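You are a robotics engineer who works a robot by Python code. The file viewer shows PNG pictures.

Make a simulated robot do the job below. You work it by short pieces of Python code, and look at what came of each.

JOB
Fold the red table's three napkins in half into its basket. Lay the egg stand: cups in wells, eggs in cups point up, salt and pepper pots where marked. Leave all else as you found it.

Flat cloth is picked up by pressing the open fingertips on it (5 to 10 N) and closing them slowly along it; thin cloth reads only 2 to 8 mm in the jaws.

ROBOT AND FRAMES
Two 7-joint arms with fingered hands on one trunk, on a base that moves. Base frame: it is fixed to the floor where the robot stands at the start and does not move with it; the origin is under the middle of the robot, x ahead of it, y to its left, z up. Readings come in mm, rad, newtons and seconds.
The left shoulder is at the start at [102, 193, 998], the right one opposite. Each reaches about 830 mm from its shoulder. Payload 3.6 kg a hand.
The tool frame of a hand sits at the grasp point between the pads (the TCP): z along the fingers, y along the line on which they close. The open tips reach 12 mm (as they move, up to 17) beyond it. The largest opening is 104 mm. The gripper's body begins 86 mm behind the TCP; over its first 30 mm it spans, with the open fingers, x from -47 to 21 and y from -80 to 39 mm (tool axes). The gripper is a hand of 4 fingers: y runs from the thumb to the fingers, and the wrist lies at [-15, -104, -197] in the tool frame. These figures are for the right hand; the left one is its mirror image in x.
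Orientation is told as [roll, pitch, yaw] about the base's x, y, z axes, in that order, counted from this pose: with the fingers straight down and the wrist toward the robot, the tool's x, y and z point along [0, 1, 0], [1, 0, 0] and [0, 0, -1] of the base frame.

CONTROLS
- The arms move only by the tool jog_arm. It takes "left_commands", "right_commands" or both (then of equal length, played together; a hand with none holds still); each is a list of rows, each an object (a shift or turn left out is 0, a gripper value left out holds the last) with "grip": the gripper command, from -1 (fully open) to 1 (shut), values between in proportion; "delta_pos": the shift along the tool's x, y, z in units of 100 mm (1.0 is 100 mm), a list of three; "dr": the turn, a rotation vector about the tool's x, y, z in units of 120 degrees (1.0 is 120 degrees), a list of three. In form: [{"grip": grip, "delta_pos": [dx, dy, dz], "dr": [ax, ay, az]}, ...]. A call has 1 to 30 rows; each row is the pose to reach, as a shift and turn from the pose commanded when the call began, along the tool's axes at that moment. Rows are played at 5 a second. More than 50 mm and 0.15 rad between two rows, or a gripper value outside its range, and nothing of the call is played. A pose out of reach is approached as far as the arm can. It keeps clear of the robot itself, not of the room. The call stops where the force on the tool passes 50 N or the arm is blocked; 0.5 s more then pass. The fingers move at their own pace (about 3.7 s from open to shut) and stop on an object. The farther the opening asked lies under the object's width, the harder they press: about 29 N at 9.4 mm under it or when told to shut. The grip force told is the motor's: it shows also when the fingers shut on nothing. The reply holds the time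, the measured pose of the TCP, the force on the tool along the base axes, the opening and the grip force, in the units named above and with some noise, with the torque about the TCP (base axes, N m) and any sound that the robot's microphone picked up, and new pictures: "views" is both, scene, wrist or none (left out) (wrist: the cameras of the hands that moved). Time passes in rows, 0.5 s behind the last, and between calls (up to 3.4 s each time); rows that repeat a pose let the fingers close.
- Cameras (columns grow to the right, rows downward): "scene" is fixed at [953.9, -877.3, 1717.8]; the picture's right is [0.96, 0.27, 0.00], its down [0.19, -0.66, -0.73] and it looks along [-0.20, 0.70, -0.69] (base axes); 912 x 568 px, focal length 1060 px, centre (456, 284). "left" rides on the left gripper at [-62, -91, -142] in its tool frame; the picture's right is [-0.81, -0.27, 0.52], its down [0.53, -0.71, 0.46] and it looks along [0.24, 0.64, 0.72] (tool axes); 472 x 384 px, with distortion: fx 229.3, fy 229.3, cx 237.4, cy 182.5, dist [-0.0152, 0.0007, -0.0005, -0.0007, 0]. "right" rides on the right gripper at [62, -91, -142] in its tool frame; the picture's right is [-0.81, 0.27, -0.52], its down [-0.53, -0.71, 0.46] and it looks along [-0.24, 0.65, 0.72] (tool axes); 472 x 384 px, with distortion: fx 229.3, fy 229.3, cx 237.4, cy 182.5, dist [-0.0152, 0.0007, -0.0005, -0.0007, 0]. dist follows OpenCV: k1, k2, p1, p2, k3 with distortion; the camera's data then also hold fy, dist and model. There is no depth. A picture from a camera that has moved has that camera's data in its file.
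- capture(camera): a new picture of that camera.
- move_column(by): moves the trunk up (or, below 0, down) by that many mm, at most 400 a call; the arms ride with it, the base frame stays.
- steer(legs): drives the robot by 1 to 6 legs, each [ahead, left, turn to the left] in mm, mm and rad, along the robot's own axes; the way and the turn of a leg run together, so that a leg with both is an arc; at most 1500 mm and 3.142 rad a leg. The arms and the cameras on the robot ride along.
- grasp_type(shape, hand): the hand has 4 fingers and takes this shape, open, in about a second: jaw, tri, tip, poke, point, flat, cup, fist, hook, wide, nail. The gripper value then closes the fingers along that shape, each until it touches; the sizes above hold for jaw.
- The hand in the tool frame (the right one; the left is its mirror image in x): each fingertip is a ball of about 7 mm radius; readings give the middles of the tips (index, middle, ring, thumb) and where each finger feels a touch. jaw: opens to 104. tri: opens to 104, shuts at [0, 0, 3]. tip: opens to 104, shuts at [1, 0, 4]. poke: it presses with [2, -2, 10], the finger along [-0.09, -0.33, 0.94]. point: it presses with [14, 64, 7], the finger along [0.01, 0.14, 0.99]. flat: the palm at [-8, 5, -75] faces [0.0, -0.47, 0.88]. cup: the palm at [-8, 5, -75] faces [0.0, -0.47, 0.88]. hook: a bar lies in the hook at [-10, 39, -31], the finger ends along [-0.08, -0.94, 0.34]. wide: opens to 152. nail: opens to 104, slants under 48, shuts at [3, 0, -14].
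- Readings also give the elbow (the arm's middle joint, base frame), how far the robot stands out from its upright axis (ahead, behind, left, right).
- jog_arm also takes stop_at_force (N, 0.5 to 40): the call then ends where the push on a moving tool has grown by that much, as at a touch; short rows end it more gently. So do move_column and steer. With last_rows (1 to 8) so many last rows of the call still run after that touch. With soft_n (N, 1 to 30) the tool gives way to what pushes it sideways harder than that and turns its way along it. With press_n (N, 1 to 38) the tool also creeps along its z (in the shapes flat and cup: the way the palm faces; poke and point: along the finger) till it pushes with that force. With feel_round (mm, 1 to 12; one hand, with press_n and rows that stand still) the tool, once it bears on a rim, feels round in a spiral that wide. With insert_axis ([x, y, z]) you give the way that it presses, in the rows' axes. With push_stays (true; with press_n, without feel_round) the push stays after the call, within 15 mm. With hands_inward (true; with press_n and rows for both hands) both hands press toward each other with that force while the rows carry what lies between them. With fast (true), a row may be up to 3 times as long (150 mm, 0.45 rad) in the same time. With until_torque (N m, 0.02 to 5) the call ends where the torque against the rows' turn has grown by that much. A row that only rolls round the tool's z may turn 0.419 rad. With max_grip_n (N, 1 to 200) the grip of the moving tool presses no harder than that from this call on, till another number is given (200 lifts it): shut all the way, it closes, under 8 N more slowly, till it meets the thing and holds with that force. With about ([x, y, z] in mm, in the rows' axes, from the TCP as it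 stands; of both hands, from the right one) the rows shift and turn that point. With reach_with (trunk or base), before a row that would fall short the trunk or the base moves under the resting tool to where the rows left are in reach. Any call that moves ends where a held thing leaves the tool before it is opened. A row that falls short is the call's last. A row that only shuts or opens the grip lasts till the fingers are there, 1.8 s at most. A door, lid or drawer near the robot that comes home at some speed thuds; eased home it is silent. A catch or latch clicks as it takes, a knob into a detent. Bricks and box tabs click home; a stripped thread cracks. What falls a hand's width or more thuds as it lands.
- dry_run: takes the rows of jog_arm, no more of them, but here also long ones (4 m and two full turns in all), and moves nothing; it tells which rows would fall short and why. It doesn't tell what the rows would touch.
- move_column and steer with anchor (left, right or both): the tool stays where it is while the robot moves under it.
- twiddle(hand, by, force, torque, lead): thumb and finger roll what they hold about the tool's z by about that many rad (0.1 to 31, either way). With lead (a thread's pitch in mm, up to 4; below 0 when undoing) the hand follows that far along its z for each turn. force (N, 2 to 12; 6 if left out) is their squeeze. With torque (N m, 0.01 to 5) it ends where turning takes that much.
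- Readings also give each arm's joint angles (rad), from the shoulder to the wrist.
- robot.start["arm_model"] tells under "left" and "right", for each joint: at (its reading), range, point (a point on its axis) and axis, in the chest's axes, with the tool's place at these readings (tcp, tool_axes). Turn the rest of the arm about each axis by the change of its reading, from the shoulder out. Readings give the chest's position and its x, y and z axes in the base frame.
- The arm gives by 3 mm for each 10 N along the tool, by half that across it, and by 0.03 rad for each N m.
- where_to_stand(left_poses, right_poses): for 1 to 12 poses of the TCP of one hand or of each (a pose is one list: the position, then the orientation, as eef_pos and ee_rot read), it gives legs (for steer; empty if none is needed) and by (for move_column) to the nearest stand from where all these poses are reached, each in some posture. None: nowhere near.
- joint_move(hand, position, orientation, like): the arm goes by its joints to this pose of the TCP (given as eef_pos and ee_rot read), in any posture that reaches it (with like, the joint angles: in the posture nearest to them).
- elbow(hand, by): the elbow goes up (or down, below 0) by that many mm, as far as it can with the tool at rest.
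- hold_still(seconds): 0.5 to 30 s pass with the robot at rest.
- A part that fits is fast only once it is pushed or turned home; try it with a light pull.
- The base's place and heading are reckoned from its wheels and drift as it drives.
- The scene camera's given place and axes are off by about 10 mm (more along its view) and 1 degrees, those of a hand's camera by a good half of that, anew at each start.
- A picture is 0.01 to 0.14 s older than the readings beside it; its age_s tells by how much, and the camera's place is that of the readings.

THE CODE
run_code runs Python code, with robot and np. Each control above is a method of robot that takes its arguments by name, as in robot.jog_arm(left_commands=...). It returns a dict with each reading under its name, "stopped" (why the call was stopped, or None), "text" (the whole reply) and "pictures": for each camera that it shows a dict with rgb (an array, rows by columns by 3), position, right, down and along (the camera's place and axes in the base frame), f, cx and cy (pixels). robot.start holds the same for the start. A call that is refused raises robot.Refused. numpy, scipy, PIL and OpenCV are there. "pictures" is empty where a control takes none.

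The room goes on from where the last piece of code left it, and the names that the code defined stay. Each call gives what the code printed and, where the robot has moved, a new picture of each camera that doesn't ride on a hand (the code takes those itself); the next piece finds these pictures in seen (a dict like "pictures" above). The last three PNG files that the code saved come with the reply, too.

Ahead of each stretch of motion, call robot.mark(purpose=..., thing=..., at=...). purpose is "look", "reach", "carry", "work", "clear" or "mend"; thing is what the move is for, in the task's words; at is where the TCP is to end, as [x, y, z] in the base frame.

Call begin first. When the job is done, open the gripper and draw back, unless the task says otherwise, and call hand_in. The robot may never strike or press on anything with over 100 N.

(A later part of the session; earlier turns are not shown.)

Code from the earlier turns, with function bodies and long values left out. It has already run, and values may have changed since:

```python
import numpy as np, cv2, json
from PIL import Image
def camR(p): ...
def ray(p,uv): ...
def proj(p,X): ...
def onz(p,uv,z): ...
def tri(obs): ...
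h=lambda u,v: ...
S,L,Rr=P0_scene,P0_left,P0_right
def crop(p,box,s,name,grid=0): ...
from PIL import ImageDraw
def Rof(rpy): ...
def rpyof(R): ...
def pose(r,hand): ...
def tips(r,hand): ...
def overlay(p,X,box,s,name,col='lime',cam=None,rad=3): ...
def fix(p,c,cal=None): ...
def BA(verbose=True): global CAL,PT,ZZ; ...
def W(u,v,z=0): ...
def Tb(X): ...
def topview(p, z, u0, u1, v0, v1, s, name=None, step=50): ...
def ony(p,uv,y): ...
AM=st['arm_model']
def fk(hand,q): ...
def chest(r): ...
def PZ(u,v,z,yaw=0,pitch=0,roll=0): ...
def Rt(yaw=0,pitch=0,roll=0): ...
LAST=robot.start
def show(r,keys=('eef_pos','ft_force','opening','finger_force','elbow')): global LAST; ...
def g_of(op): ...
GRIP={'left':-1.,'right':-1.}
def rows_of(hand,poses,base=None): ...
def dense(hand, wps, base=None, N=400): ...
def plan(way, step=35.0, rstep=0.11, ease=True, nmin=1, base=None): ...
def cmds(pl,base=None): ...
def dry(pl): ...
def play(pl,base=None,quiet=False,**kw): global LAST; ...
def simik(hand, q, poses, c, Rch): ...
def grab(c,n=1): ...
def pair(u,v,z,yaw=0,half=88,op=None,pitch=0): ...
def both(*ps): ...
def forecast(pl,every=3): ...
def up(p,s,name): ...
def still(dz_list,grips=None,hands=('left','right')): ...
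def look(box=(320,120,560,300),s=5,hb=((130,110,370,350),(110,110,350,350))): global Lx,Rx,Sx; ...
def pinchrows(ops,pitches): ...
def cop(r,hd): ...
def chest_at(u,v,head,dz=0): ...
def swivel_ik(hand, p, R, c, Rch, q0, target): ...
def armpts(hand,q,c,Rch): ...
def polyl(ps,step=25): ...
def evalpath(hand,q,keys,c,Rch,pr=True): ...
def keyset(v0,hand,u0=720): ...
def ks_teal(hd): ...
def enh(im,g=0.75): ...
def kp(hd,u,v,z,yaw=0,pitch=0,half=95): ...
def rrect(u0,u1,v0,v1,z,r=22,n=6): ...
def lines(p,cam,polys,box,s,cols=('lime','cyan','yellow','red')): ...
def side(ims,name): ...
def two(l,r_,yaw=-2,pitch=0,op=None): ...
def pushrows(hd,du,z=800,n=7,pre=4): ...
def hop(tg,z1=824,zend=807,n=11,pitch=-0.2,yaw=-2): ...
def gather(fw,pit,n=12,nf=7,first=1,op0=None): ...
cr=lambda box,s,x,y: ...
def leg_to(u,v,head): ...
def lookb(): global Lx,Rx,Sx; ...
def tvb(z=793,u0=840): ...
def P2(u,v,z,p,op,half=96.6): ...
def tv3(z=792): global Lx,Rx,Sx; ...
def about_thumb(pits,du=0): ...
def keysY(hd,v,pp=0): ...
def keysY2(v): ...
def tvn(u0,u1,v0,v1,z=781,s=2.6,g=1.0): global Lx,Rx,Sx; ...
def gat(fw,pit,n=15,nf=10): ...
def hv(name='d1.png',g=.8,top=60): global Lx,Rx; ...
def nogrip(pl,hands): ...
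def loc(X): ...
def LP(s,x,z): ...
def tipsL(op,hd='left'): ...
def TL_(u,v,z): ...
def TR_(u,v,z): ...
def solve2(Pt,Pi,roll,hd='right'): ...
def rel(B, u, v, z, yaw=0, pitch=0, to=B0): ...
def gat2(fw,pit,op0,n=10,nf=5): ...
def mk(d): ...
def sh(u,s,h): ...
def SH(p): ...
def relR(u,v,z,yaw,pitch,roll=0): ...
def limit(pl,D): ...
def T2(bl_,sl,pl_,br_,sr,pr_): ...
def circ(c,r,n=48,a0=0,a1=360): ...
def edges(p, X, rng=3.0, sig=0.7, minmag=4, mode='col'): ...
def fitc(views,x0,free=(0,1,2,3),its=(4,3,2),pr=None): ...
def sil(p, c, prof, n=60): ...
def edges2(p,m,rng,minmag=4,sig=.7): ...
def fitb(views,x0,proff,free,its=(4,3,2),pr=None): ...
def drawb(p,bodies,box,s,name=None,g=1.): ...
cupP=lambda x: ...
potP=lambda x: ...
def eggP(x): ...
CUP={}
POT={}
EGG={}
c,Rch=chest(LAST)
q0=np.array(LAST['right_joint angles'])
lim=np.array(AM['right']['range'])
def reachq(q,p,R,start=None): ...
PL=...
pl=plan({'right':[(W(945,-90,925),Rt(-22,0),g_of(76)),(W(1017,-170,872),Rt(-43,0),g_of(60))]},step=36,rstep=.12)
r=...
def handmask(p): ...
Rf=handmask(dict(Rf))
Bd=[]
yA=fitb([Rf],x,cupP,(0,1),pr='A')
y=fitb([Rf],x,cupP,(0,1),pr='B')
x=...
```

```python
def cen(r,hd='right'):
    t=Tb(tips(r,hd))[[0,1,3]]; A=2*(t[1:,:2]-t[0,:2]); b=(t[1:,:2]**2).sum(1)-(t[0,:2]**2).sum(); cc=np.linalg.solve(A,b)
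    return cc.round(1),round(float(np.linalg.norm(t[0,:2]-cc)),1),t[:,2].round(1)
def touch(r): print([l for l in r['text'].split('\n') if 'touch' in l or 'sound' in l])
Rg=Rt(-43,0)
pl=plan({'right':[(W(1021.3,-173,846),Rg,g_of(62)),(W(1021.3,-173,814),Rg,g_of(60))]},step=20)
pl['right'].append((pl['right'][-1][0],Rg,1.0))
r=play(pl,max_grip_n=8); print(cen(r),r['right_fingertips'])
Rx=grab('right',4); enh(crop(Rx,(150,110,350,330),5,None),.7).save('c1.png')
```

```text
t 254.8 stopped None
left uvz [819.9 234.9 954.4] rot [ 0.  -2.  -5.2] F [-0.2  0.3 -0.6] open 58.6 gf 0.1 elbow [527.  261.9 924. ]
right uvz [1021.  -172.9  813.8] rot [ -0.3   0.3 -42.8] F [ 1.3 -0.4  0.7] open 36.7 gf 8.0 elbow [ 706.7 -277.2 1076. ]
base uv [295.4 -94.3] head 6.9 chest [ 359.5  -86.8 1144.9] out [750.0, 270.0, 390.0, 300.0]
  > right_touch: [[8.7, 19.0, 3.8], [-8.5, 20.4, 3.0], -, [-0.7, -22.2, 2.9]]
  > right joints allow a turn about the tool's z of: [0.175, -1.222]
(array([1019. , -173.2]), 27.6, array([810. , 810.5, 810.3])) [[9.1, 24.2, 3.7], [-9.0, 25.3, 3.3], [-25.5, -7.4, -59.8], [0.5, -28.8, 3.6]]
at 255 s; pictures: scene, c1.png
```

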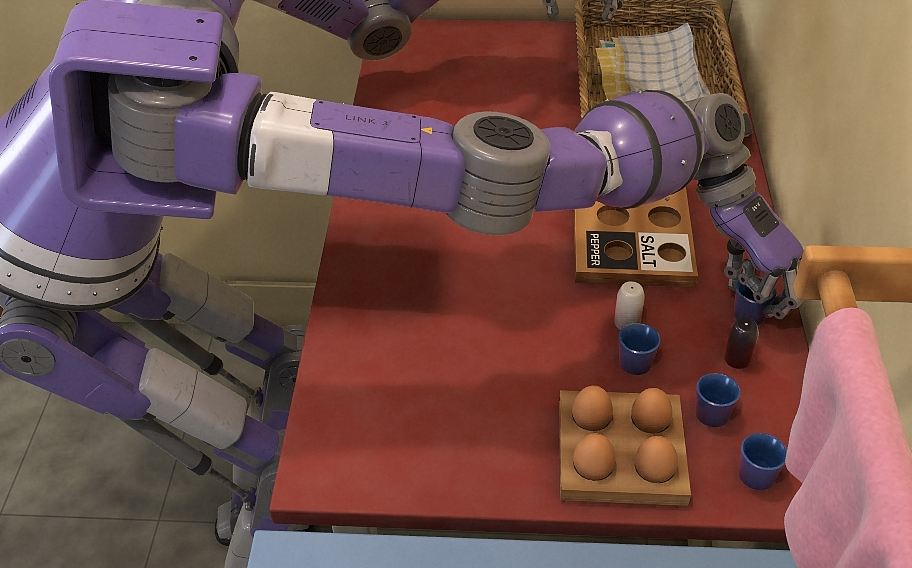

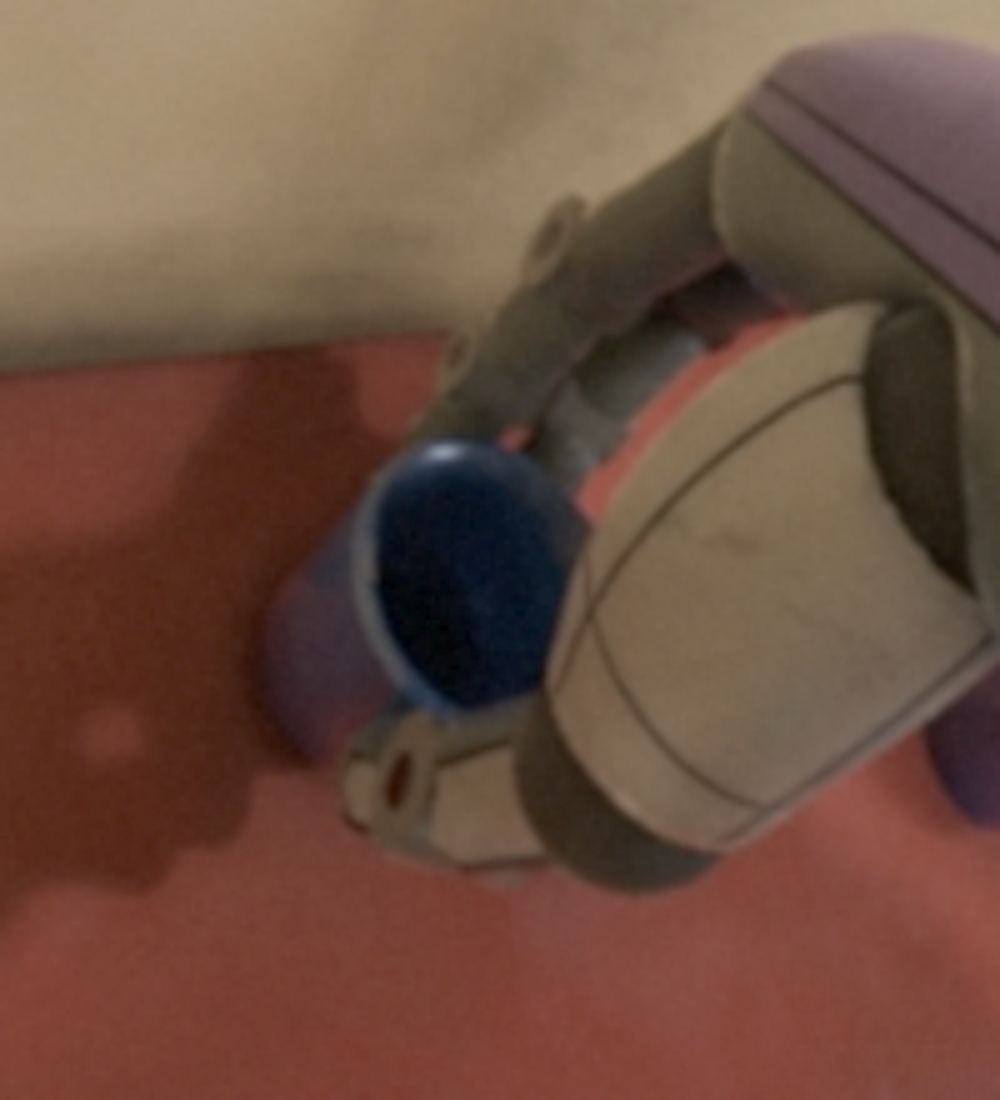

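```python
robot.mark(purpose='carry',thing='cup',at=W(863,54,820).tolist())
pl=nogrip(plan({'right':[(W(1018,-169,840),Rt(-42,0),None),(W(945,-65,866),Rt(-27,0),None),(W(864,54,845),Rt(-10,0),None)]},step=32,rstep=.11),('right',))
r=dry(pl)
if 'every row' in r['text']:
    r=play(pl); print(cen(r))
    Rx=grab('right',8); Lx=grab('left',8); Sx=grab('scene',6); Rf=handmask(fix(Rx,'right')); Lf=fix(Lx,'left'); Sf=fix(Sx,'scene')
    enh(crop(Rx,(130,130,330,350),5,None),.7).save('c1.png'); enh(crop(Lx,(330,60,472,220),7,None),.7).save('c2.png'); enh(crop(Sx,(560,100,700,240),7,None),.8).save('c3.png')
```

```text
dry: 12 rows every row is in reach
right fingertips at the last pose, as now bent (base frame): [[852.0, 267.0, 841.0], [854.0, 249.0, 841.0], [822.0, 231.0, 905.0], [799.0, 255.0, 842.0]]
t 257.5 stopped None
left uvz [819.8 235.1 954.4] rot [ 0.  -2.  -5.2] F [-0.1  0.3 -0.4] open 58.6 gf 0.0 elbow [527.  261.9 924. ]
right uvz [864.9  54.8 844.9] rot [ -0.1  -0.2 -10.2] F [ 0.7 -0.4 -0.2] open 36.5 gf 8.2 elbow [ 704.8 -221.2 1093. ]
base uv [295.4 -94.3] head 6.9 chest [ 359.5  -86.7 1144.9] out [640.0, 270.0, 390.0, 260.0]
  > right_touch: [[7.6, 19.1, 3.5], [-8.4, 19.7, 3.1], -, [-1.3, -23.3, 2.9]]
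  > right joints allow a turn about the tool's z of: [0.873, -1.222]
(array([863.4,  54.8]), 27.3, array([841.3, 841.3, 841.2]))
at 258 s; pictures: scene, c1.png, c2.png, c3.png
```

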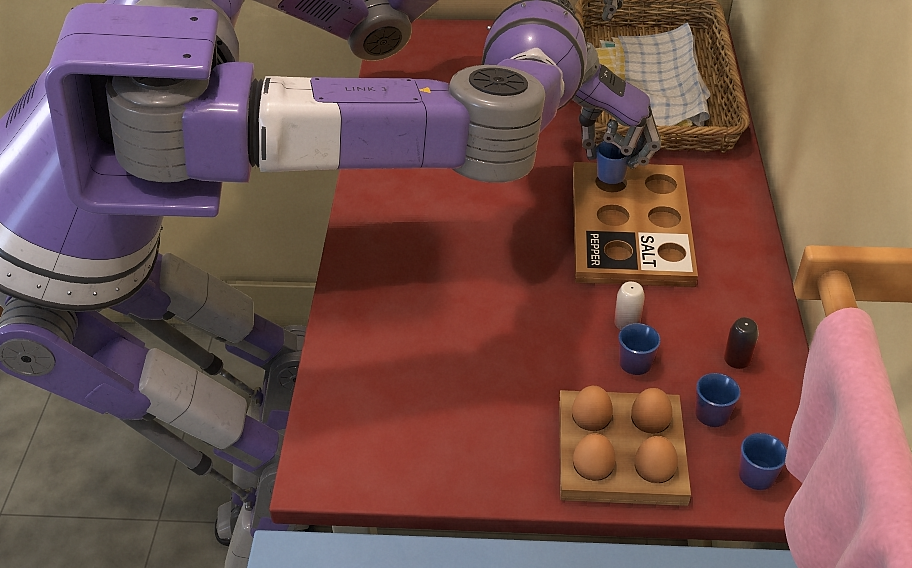

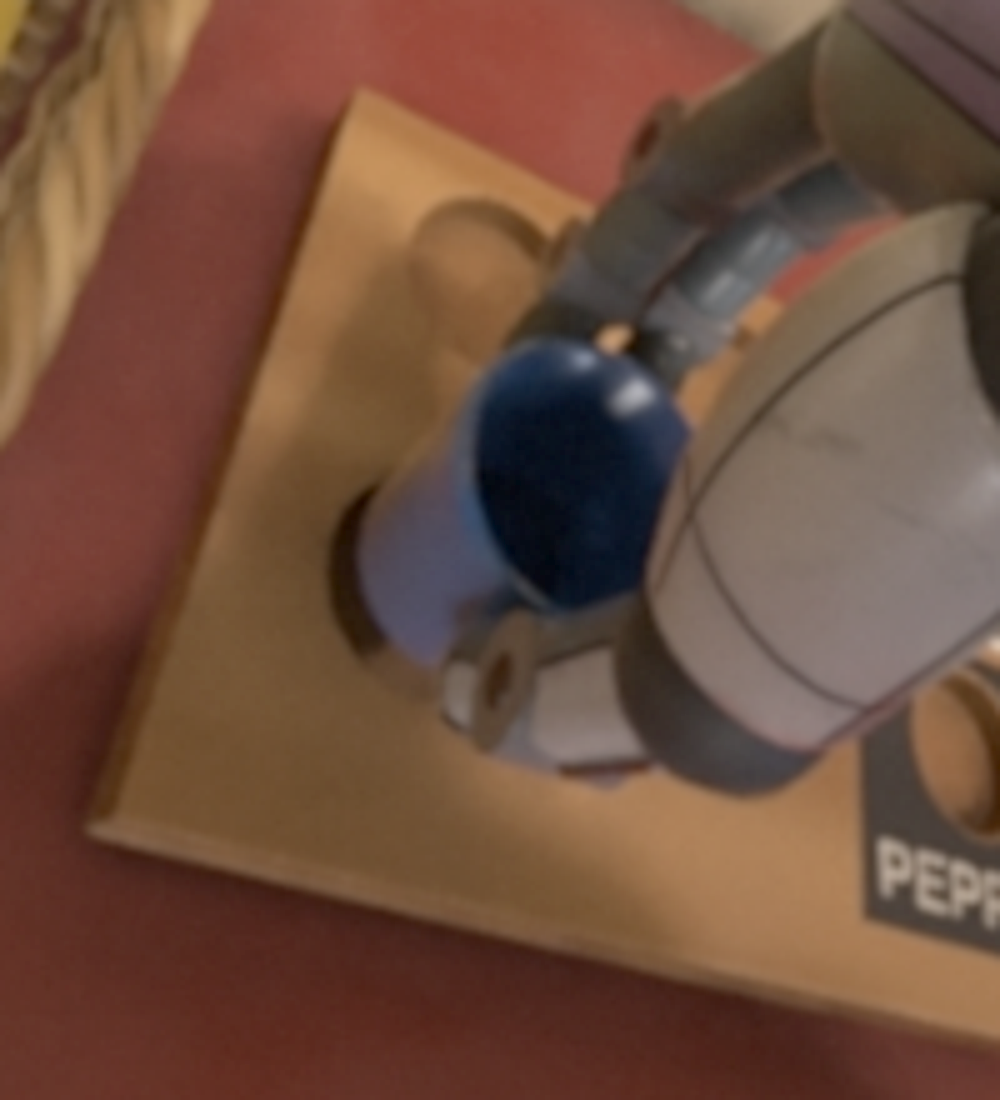

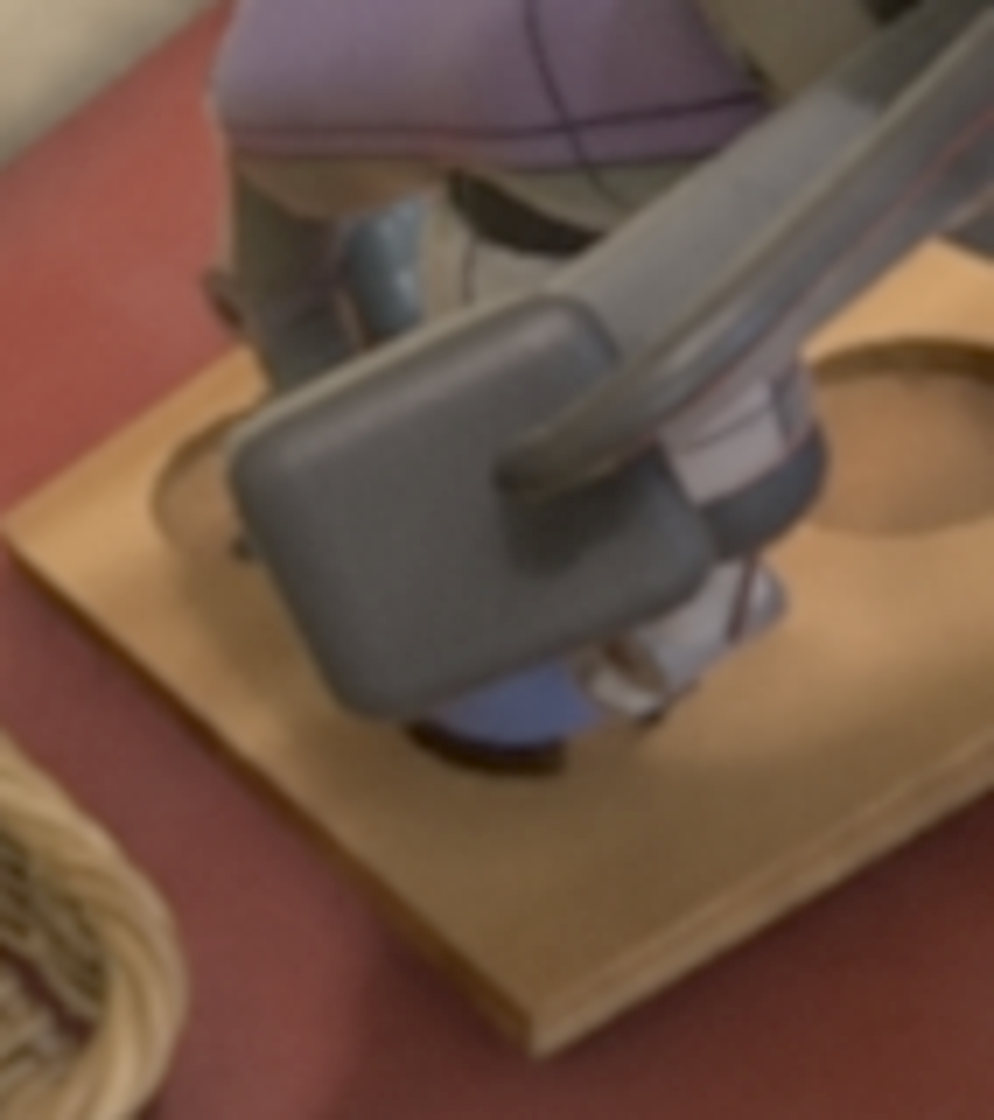

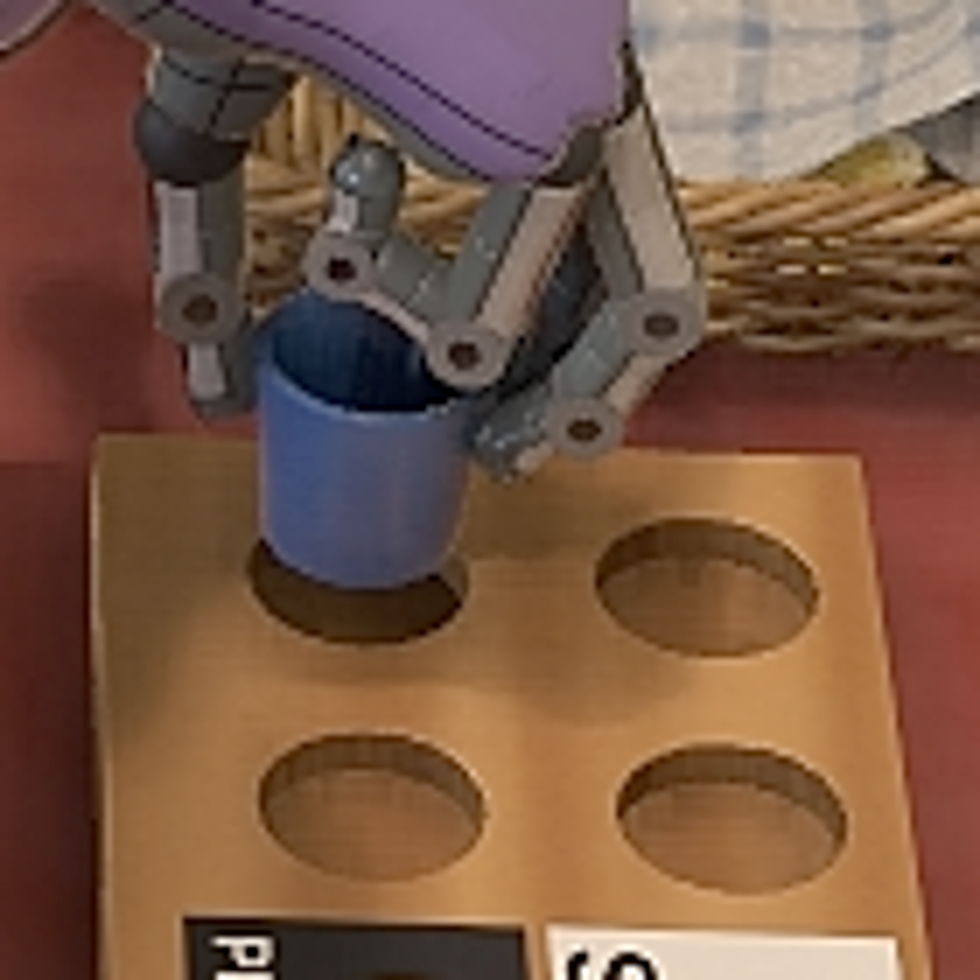

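```python
def ov(p,curves,box,s,name,g=.75):
    im=enh(crop(p,box,s,None),g); d=ImageDraw.Draw(im)
    for X,col in curves:
        for u,v in proj(p,X):
            x,y=(u-box[0]+.5)*s,(v-box[1]+.5)*s; d.ellipse([x-1.5,y-1.5,x+1.5,y+1.5],fill=col)
    if name: im.save(name)
    return im
cc=cen(LAST)[0]; zb=844.9-33.8
ov(Rf,[(circ([862.8,53.8,800.3],21.1),'red'),(circ([*cc,zb],18.3),'lime'),(circ([*cc,zb+45],22.6),'lime'),(circ([929.3,52.1,800.3],21.1),'red')],(170,150,290,290),8,'c1.png')
cs=cc-np.array([2.9,-3.5])
ov(Sf,[(circ([860.1,57.2,801],21.2),'red'),(circ([*cs,zb+.7],18.3),'lime'),(circ([*cs,zb+45.7],22.6),'lime'),(circ([926.9,56.4,793],21.2),'cyan')],(585,130,685,200),14,'c2.png')
```

```text
at 258 s; pictures: c1.png, c2.png
```

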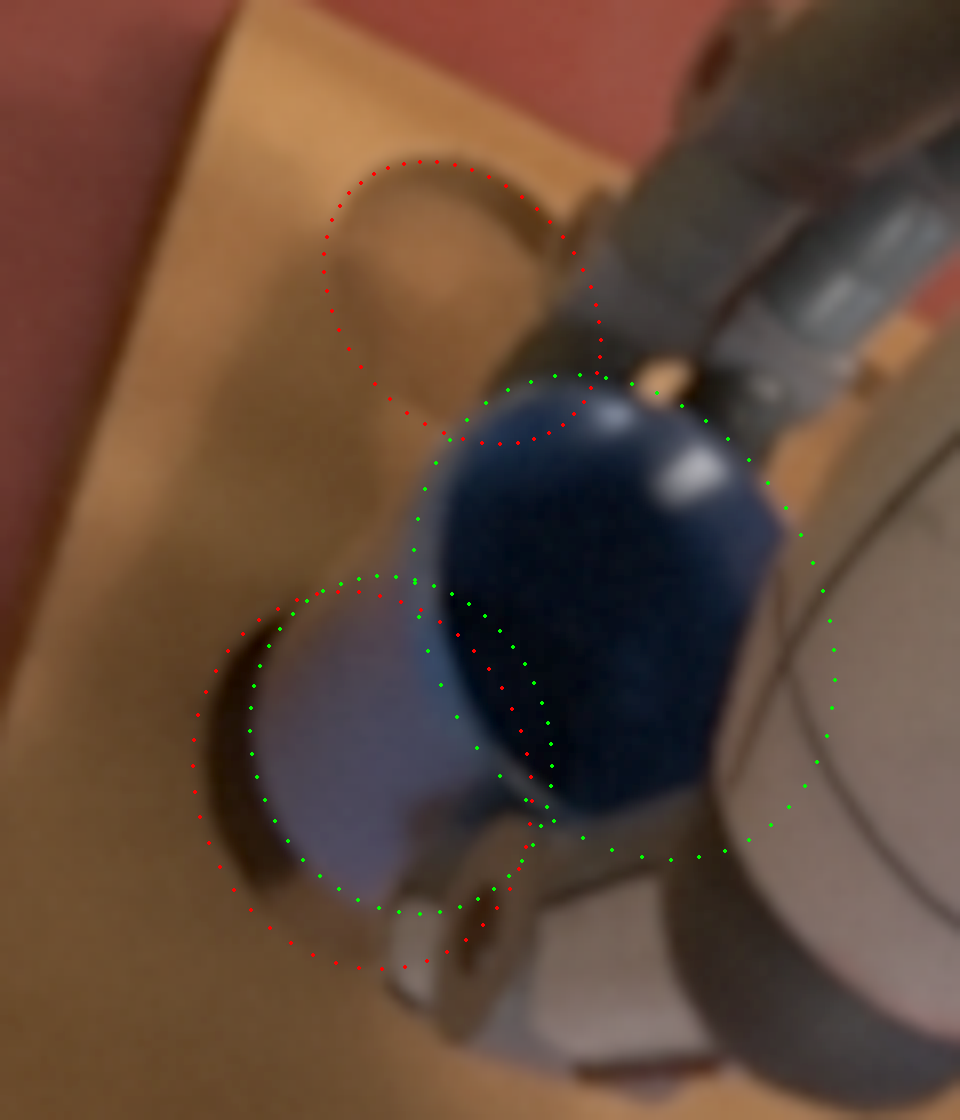

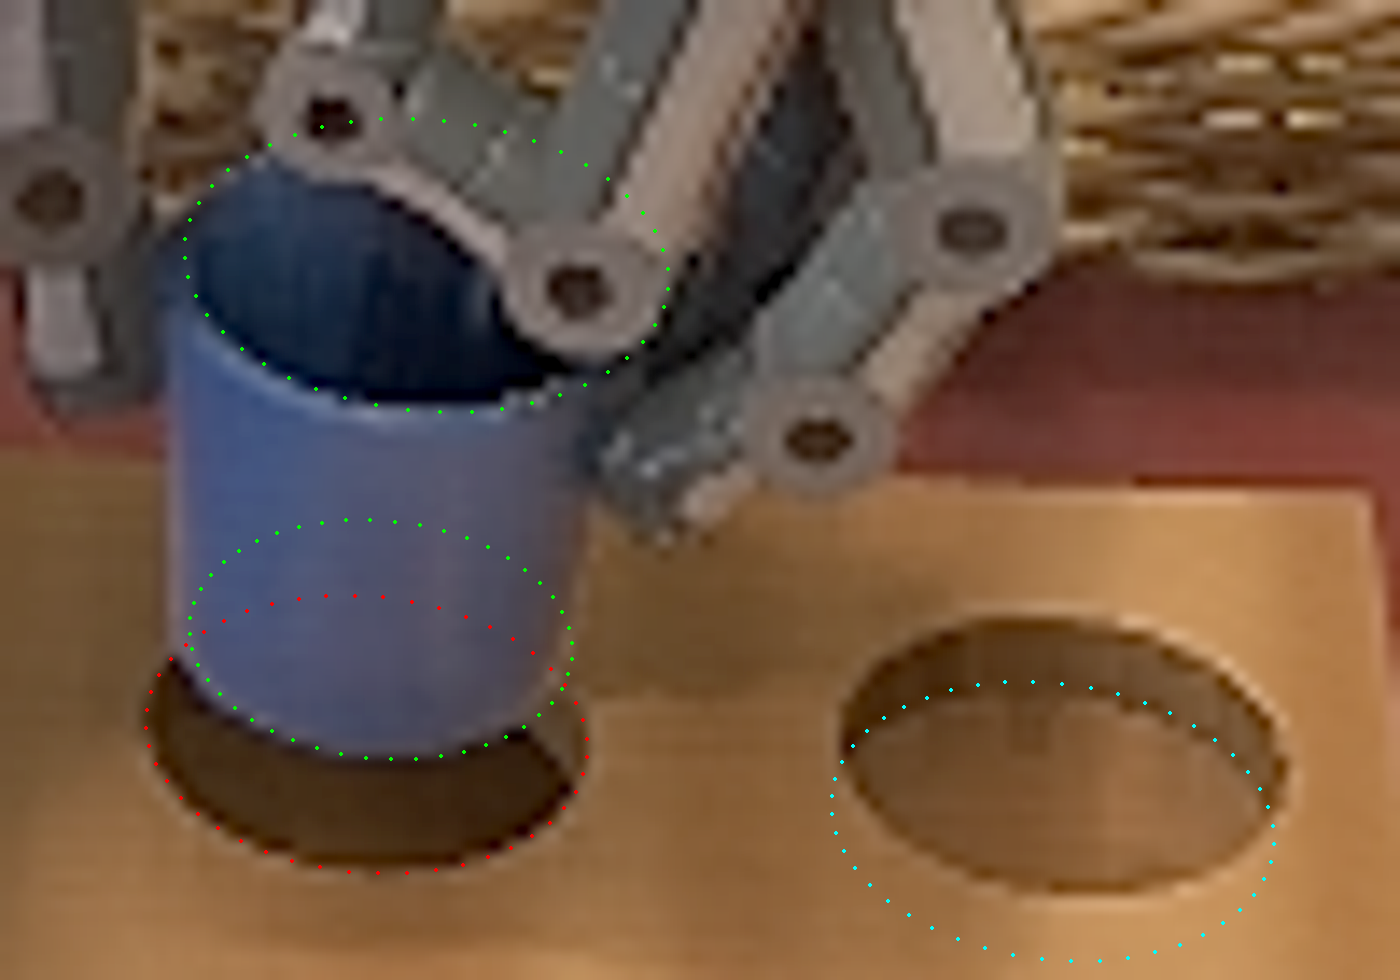

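```python
Rg=Rt(-10,0)
r=play({'right':[(W(865,53.3,z),Rg,None) for z in(840,835,831,828,826,824,822.5)]},stop_at_force=2.5)
print(cen(r))
Rx=grab('right',4);Sx=grab('scene',4)
side([enh(crop(Rx,(150,150,300,300),6,None),.7),enh(crop(Sx,(580,110,680,210),9,None),.8)],'c1.png')
```

```text
t 259.1 stopped None
left uvz [819.8 235.  954.5] rot [ 0.  -2.  -5.2] F [-0.   0.3 -0.4] open 58.6 gf 0.0 elbow [527.  261.9 924. ]
right uvz [865.3  53.3 823.3] rot [ -0.   -0.2 -10.2] F [ 0.4 -0.7  2.1] open 36.5 gf 7.9 elbow [ 701.9 -220.5 1078. ]
base uv [295.4 -94.3] head 6.9 chest [ 359.4  -86.8 1144.6] out [640.0, 270.0, 390.0, 260.0]
  > right_touch: [[6.8, 18.6, 4.3], [-7.9, 19.0, 3.2], -, [-0.9, -22.9, 3.2]]
  > right joints allow a turn about the tool's z of: [0.873, -1.222]
(array([863.8,  53.2]), 27.3, array([819.7, 819.7, 819.6]))
at 259 s; pictures: scene, c1.png
```

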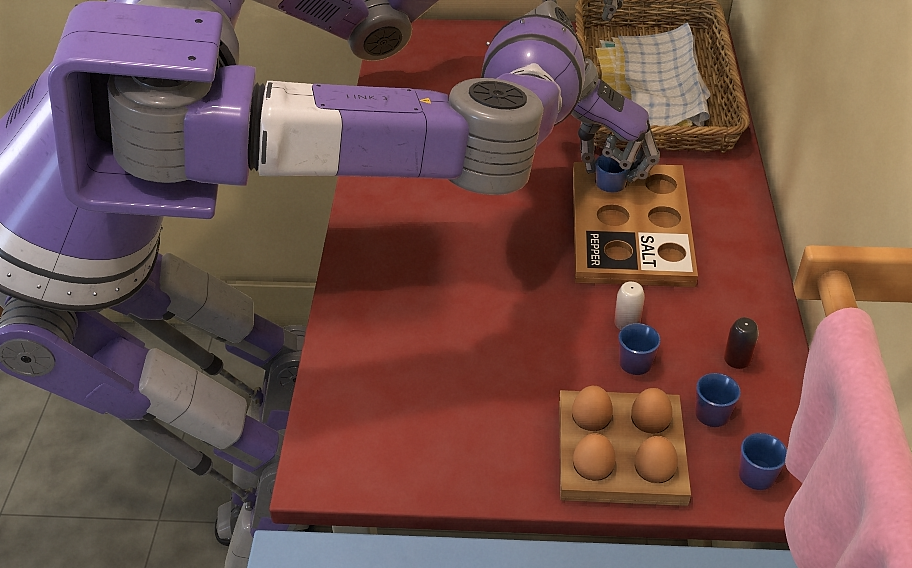

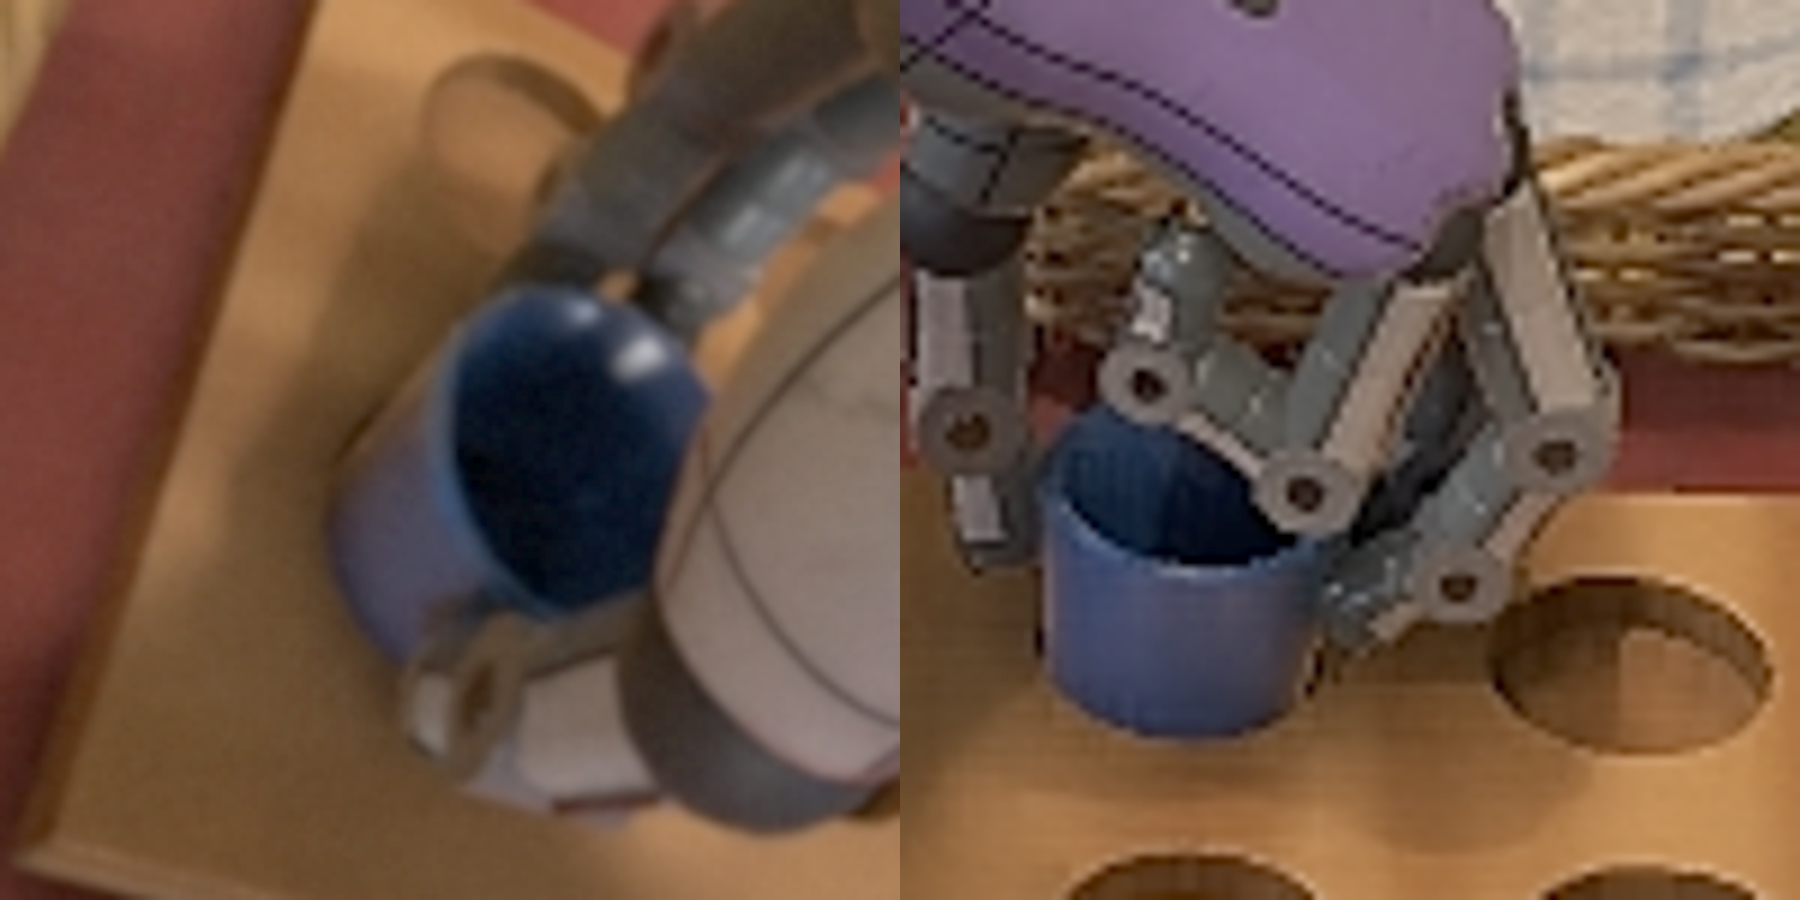

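```python
ims=[]
for n in('L','L2','L3'):
    p=globals()[n]; ims.append(enh(crop(p,(0,0,472,384),1,None),.8))
ims2=[enh(crop(globals()[n],(0,0,472,384),1,None),.8) for n in('Rr','R2','R3')]
im=Image.new('RGB',(472*3,768))
for i in range(3): im.paste(ims[i],(472*i,0)); im.paste(ims2[i],(472*i,384))
im.save('c1.png')
for n,px in[('bracket tip top',(802,247)),('bracket tip low',(795,298)),('rail root',(836,285)),('towel top left',(850,309)),('towel low corner',(787,465)),('towel low2',(786,520))]:
    o,d=ray(Sf,px); o,d=Tb(o),Tb(d); print(n,[ (o+d*(u-o[0])/d[0]).round().tolist() for u in(960,990,1010,1030)])
```

```text
bracket tip top [[960.0, -419.0, 1123.0], [990.0, -339.0, 1051.0], [1010.0, -287.0, 1003.0], [1030.0, -234.0, 955.0]]
bracket tip low [[960.0, -437.0, 1082.0], [990.0, -360.0, 1005.0], [1010.0, -308.0, 953.0], [1030.0, -257.0, 902.0]]
rail root [[960.0, -505.0, 1164.0], [990.0, -436.0, 1098.0], [1010.0, -390.0, 1053.0], [1030.0, -344.0, 1008.0]]
towel top left [[960.0, -540.0, 1175.0], [990.0, -475.0, 1110.0], [1010.0, -432.0, 1066.0], [1030.0, -389.0, 1022.0]]
towel low corner [[960.0, -529.0, 975.0], [990.0, -463.0, 885.0], [1010.0, -419.0, 825.0], [1030.0, -375.0, 765.0]]
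towel low2 [[960.0, -563.0, 944.0], [990.0, -501.0, 850.0], [1010.0, -459.0, 787.0], [1030.0, -418.0, 725.0]]
at 259 s; pictures: c1.png
```

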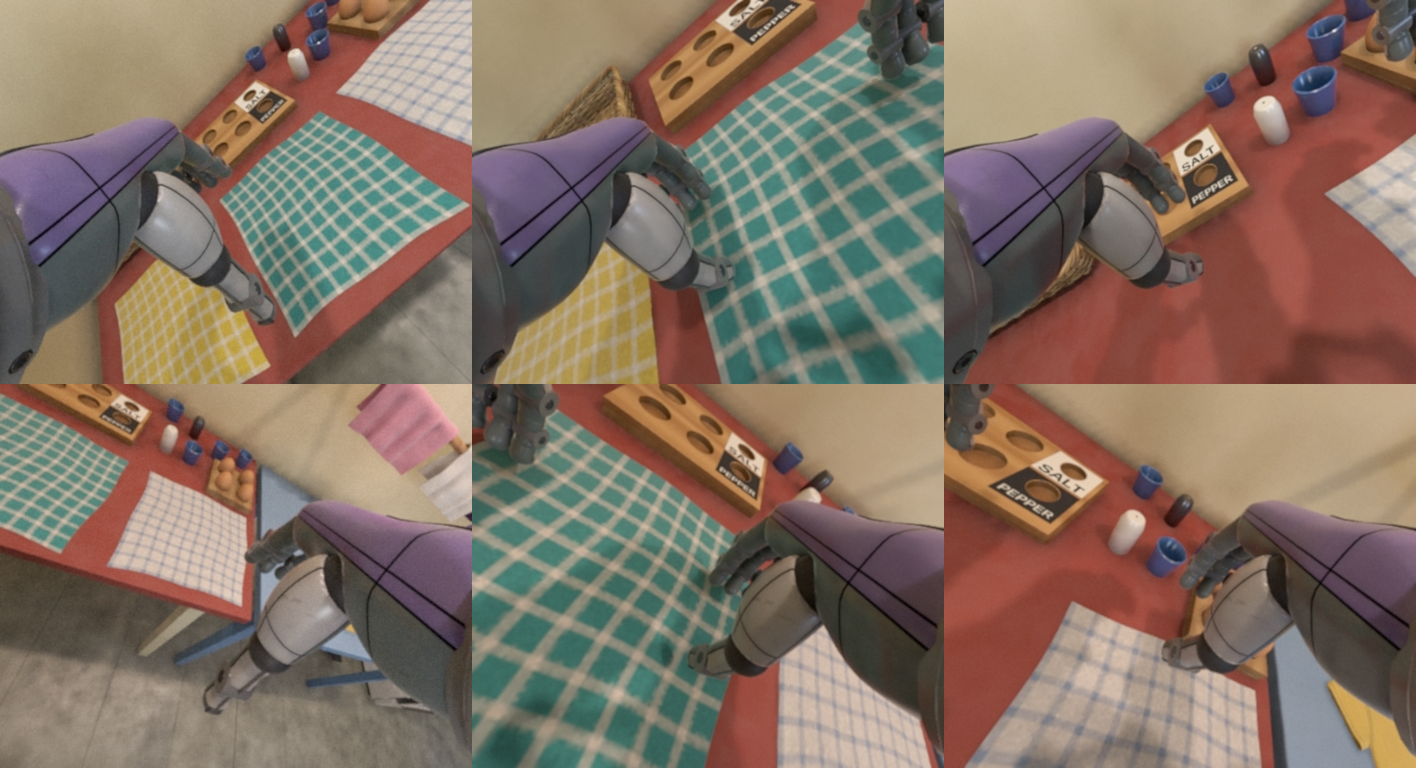

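```python
Rq=fix(Rr,'right')
enh(crop(Rr,(330,0,472,150),7,None),.9).save('c1.png')
for px in[(787,465),(786,520),(800,400)]:
    X,e=tri([(Rq,(349,39)),(Sf,px)]); print(px,Tb(X).round(),np.round(e,1))
for n,px in[('low left',(349,39)),('low right',(402,90)),('rail',(452,55)),('top right',(458,48)),('left edge up',(385,0))]:
    o,d=ray(Rq,px); o,d=Tb(o),Tb(d); print(n,[ (o+d*(u-o[0])/d[0]).round().tolist() for u in(900,940,980,1020)])
```

```text
(787, 465) [ 943. -570. 1047.] [11.3 11.3]
(786, 520) [ 950. -591. 1034.] [30. 30.]
(800, 400) [ 942. -548. 1065.] [13.1 13.1]
low left [[900.0, -536.0, 1062.0], [940.0, -558.0, 1056.0], [980.0, -579.0, 1049.0], [1020.0, -600.0, 1042.0]]
low right [[900.0, -767.0, 1056.0], [940.0, -803.0, 1048.0], [980.0, -840.0, 1041.0], [1020.0, -877.0, 1034.0]]
rail [[900.0, -771.0, 1173.0], [940.0, -808.0, 1173.0], [980.0, -845.0, 1174.0], [1020.0, -882.0, 1175.0]]
top right [[900.0, -764.0, 1188.0], [940.0, -801.0, 1189.0], [980.0, -837.0, 1191.0], [1020.0, -874.0, 1193.0]]
left edge up [[900.0, -535.0, 1152.0], [940.0, -556.0, 1151.0], [980.0, -577.0, 1150.0], [1020.0, -598.0, 1149.0]]
at 259 s; pictures: c1.png
```

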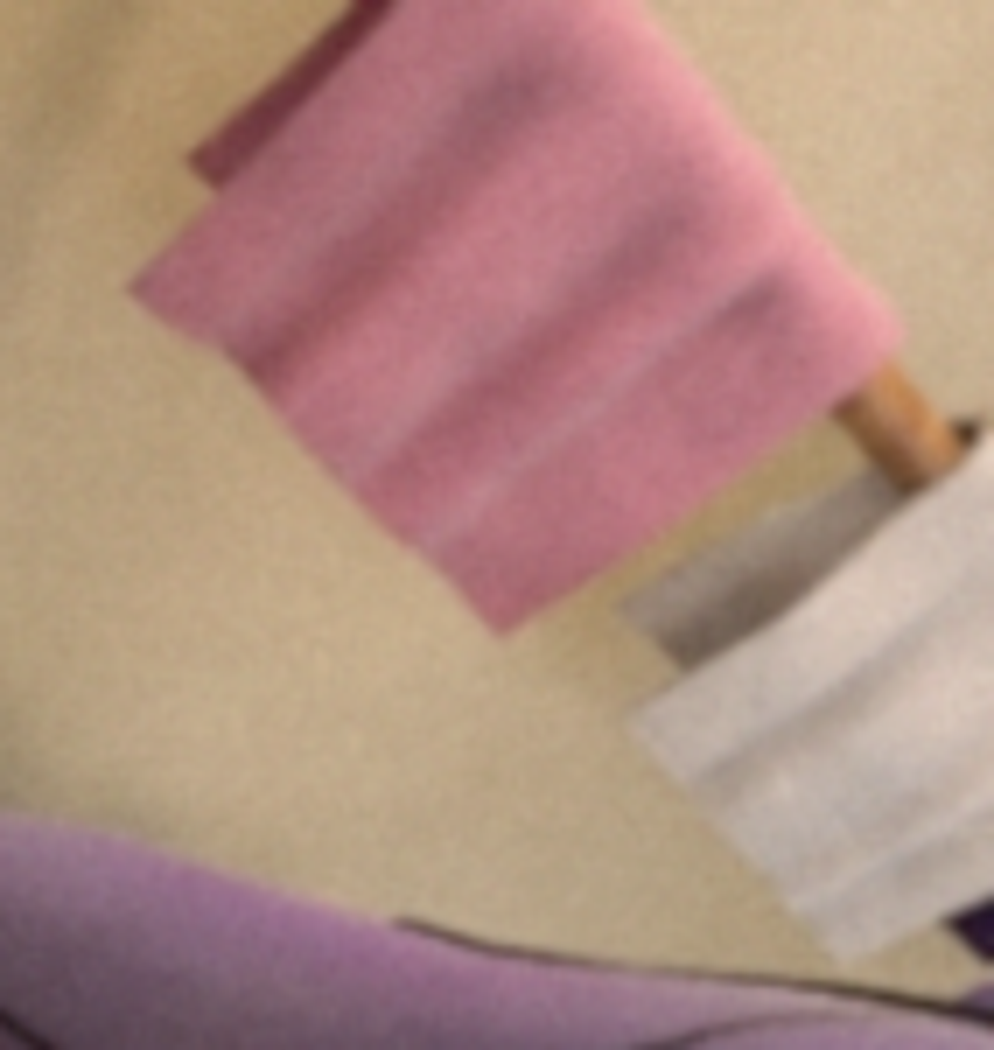

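```python
def release(op): 
    p,R=pose(LAST,'right'); return (p,R,g_of(op))
robot.mark(purpose='clear',thing='cup',at=W(866,50,868).tolist())
rel0=release(60); GRIP['right']=g_of(60)
pl=plan({'right':[(W(866,52,862),Rt(-10,0),g_of(60)),(W(905,-90,892),Rt(-12,0),g_of(62)),(W(975,-350,886),Rt(-15,0),g_of(62)),(W(989.5,-405,864),Rt(-15,0),g_of(62))]},step=40,rstep=.12)
pl['right']=[rel0]+pl['right']
r=dry(pl); forecast(pl,4)
```

```text
dry: 16 rows every row is in reach
right fingertips at the last pose, as now bent (base frame): [[1081.0, -153.0, 857.0], [1081.0, -171.0, 857.0], [1052.0, -186.0, 926.0], [1028.0, -161.0, 858.0]]
right elbow [[702, -221, 1078], [710, -309, 1116], [676, -421, 1122], [631, -486, 1122], [620, -497, 1114]] err 0.2 q [2.01, 0.99, -1.67, 1.35, -2.1, 0.95, -2.19]
at 259 s; pictures: scene
```

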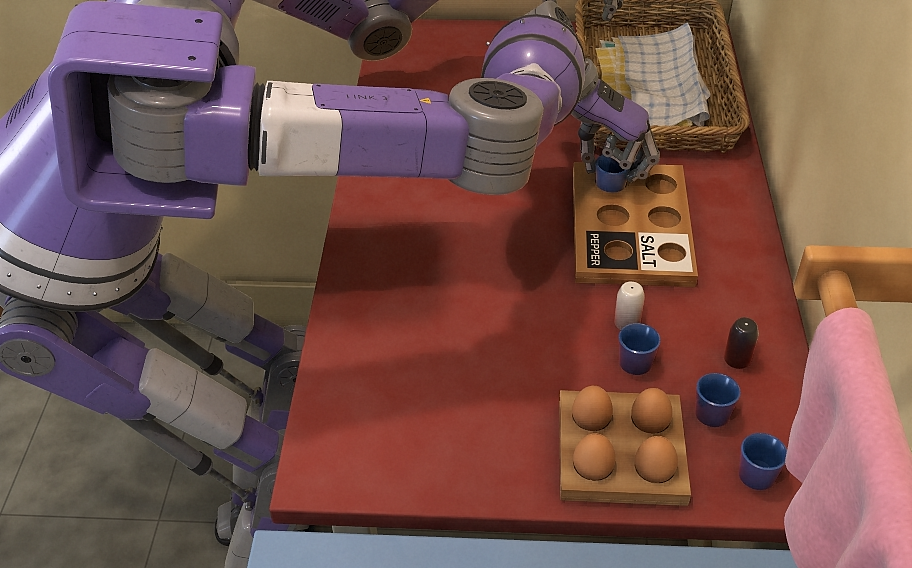

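```python
r=play({'right':[rel0]},quiet=True)
robot.mark(purpose='reach',thing='cup',at=W(989.5,-406,814).tolist())
r=play({'right':pl['right'][1:]})
Rx=grab('right',8); Rf=handmask(fix(Rx,'right')); Rf['chroma']=True; RD=Rf
Bd=[]
for n,o in(('D',(-.8,-5.5)),('C',(0,-5.5)),('B',(0.9,-5.5))):
    x=CUP[n].copy(); x[:2]+=o; x[3:]=[45.5,18.3,22.8]
    y=fitb([Rf],x,cupP,(0,1),pr=n); Bd.append((y[:2],cupP(y))); print((y-CUP[n])[:2])
x=POT['pepper'].copy(); x[:2]+=[0,-5.5]; y=fitb([Rf],x,potP,(0,1),pr='pepper'); Bd.append((y[:2],potP(y))); print((y-POT['pepper'])[:2])
drawb(Rf,Bd,(0,100,472,384),4,'c1.png',.7);
```

```text
t 264.6 stopped None
left uvz [819.8 235.1 954.4] rot [ 0.  -2.  -5.2] F [-0.1  0.  -0.4] open 58.6 gf 0.0 elbow [527.  261.9 924. ]
right uvz [ 990.5 -404.1  862.1] rot [  0.2   0.3 -14.9] F [ 0.3 -0.4  0.3] open 62.4 gf 0.2 elbow [ 621.1 -496.2 1109. ]
base uv [295.4 -94.3] head 6.9 chest [ 359.5  -86.7 1144.5] out [710.0, 270.0, 390.0, 500.0]
  > right joints allow a turn about the tool's z of: [1.396, -0.349]
D [ 989.9 -408.3  780.    45.5   18.3   22.8] med res 0.26 n 42
[-0.7 -7.9]
C [ 952.5 -327.3  780.    45.5   18.3   22.8] med res 0.24 n 37
[-1.6 -7.4]
numpy/_core/fromnumeric.py:3860: RuntimeWarning: Mean of empty slice.
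  return _methods._mean(a, axis=axis, dtype=dtype,
numpy/_core/_methods.py:144: RuntimeWarning: invalid value encountered in scalar divide
  ret = ret.dtype.type(ret / rcount)
B [ 874.8 -253.8  780.    45.5   18.3   22.8] med res nan n 0
[ 0.9 -5.5]
pepper [ 991.5 -245.3  780.    59.8   14.6   15.4   12.1] med res 0.52 n 15
[-0.3 -7.1]
at 265 s; pictures: scene, c1.png
```

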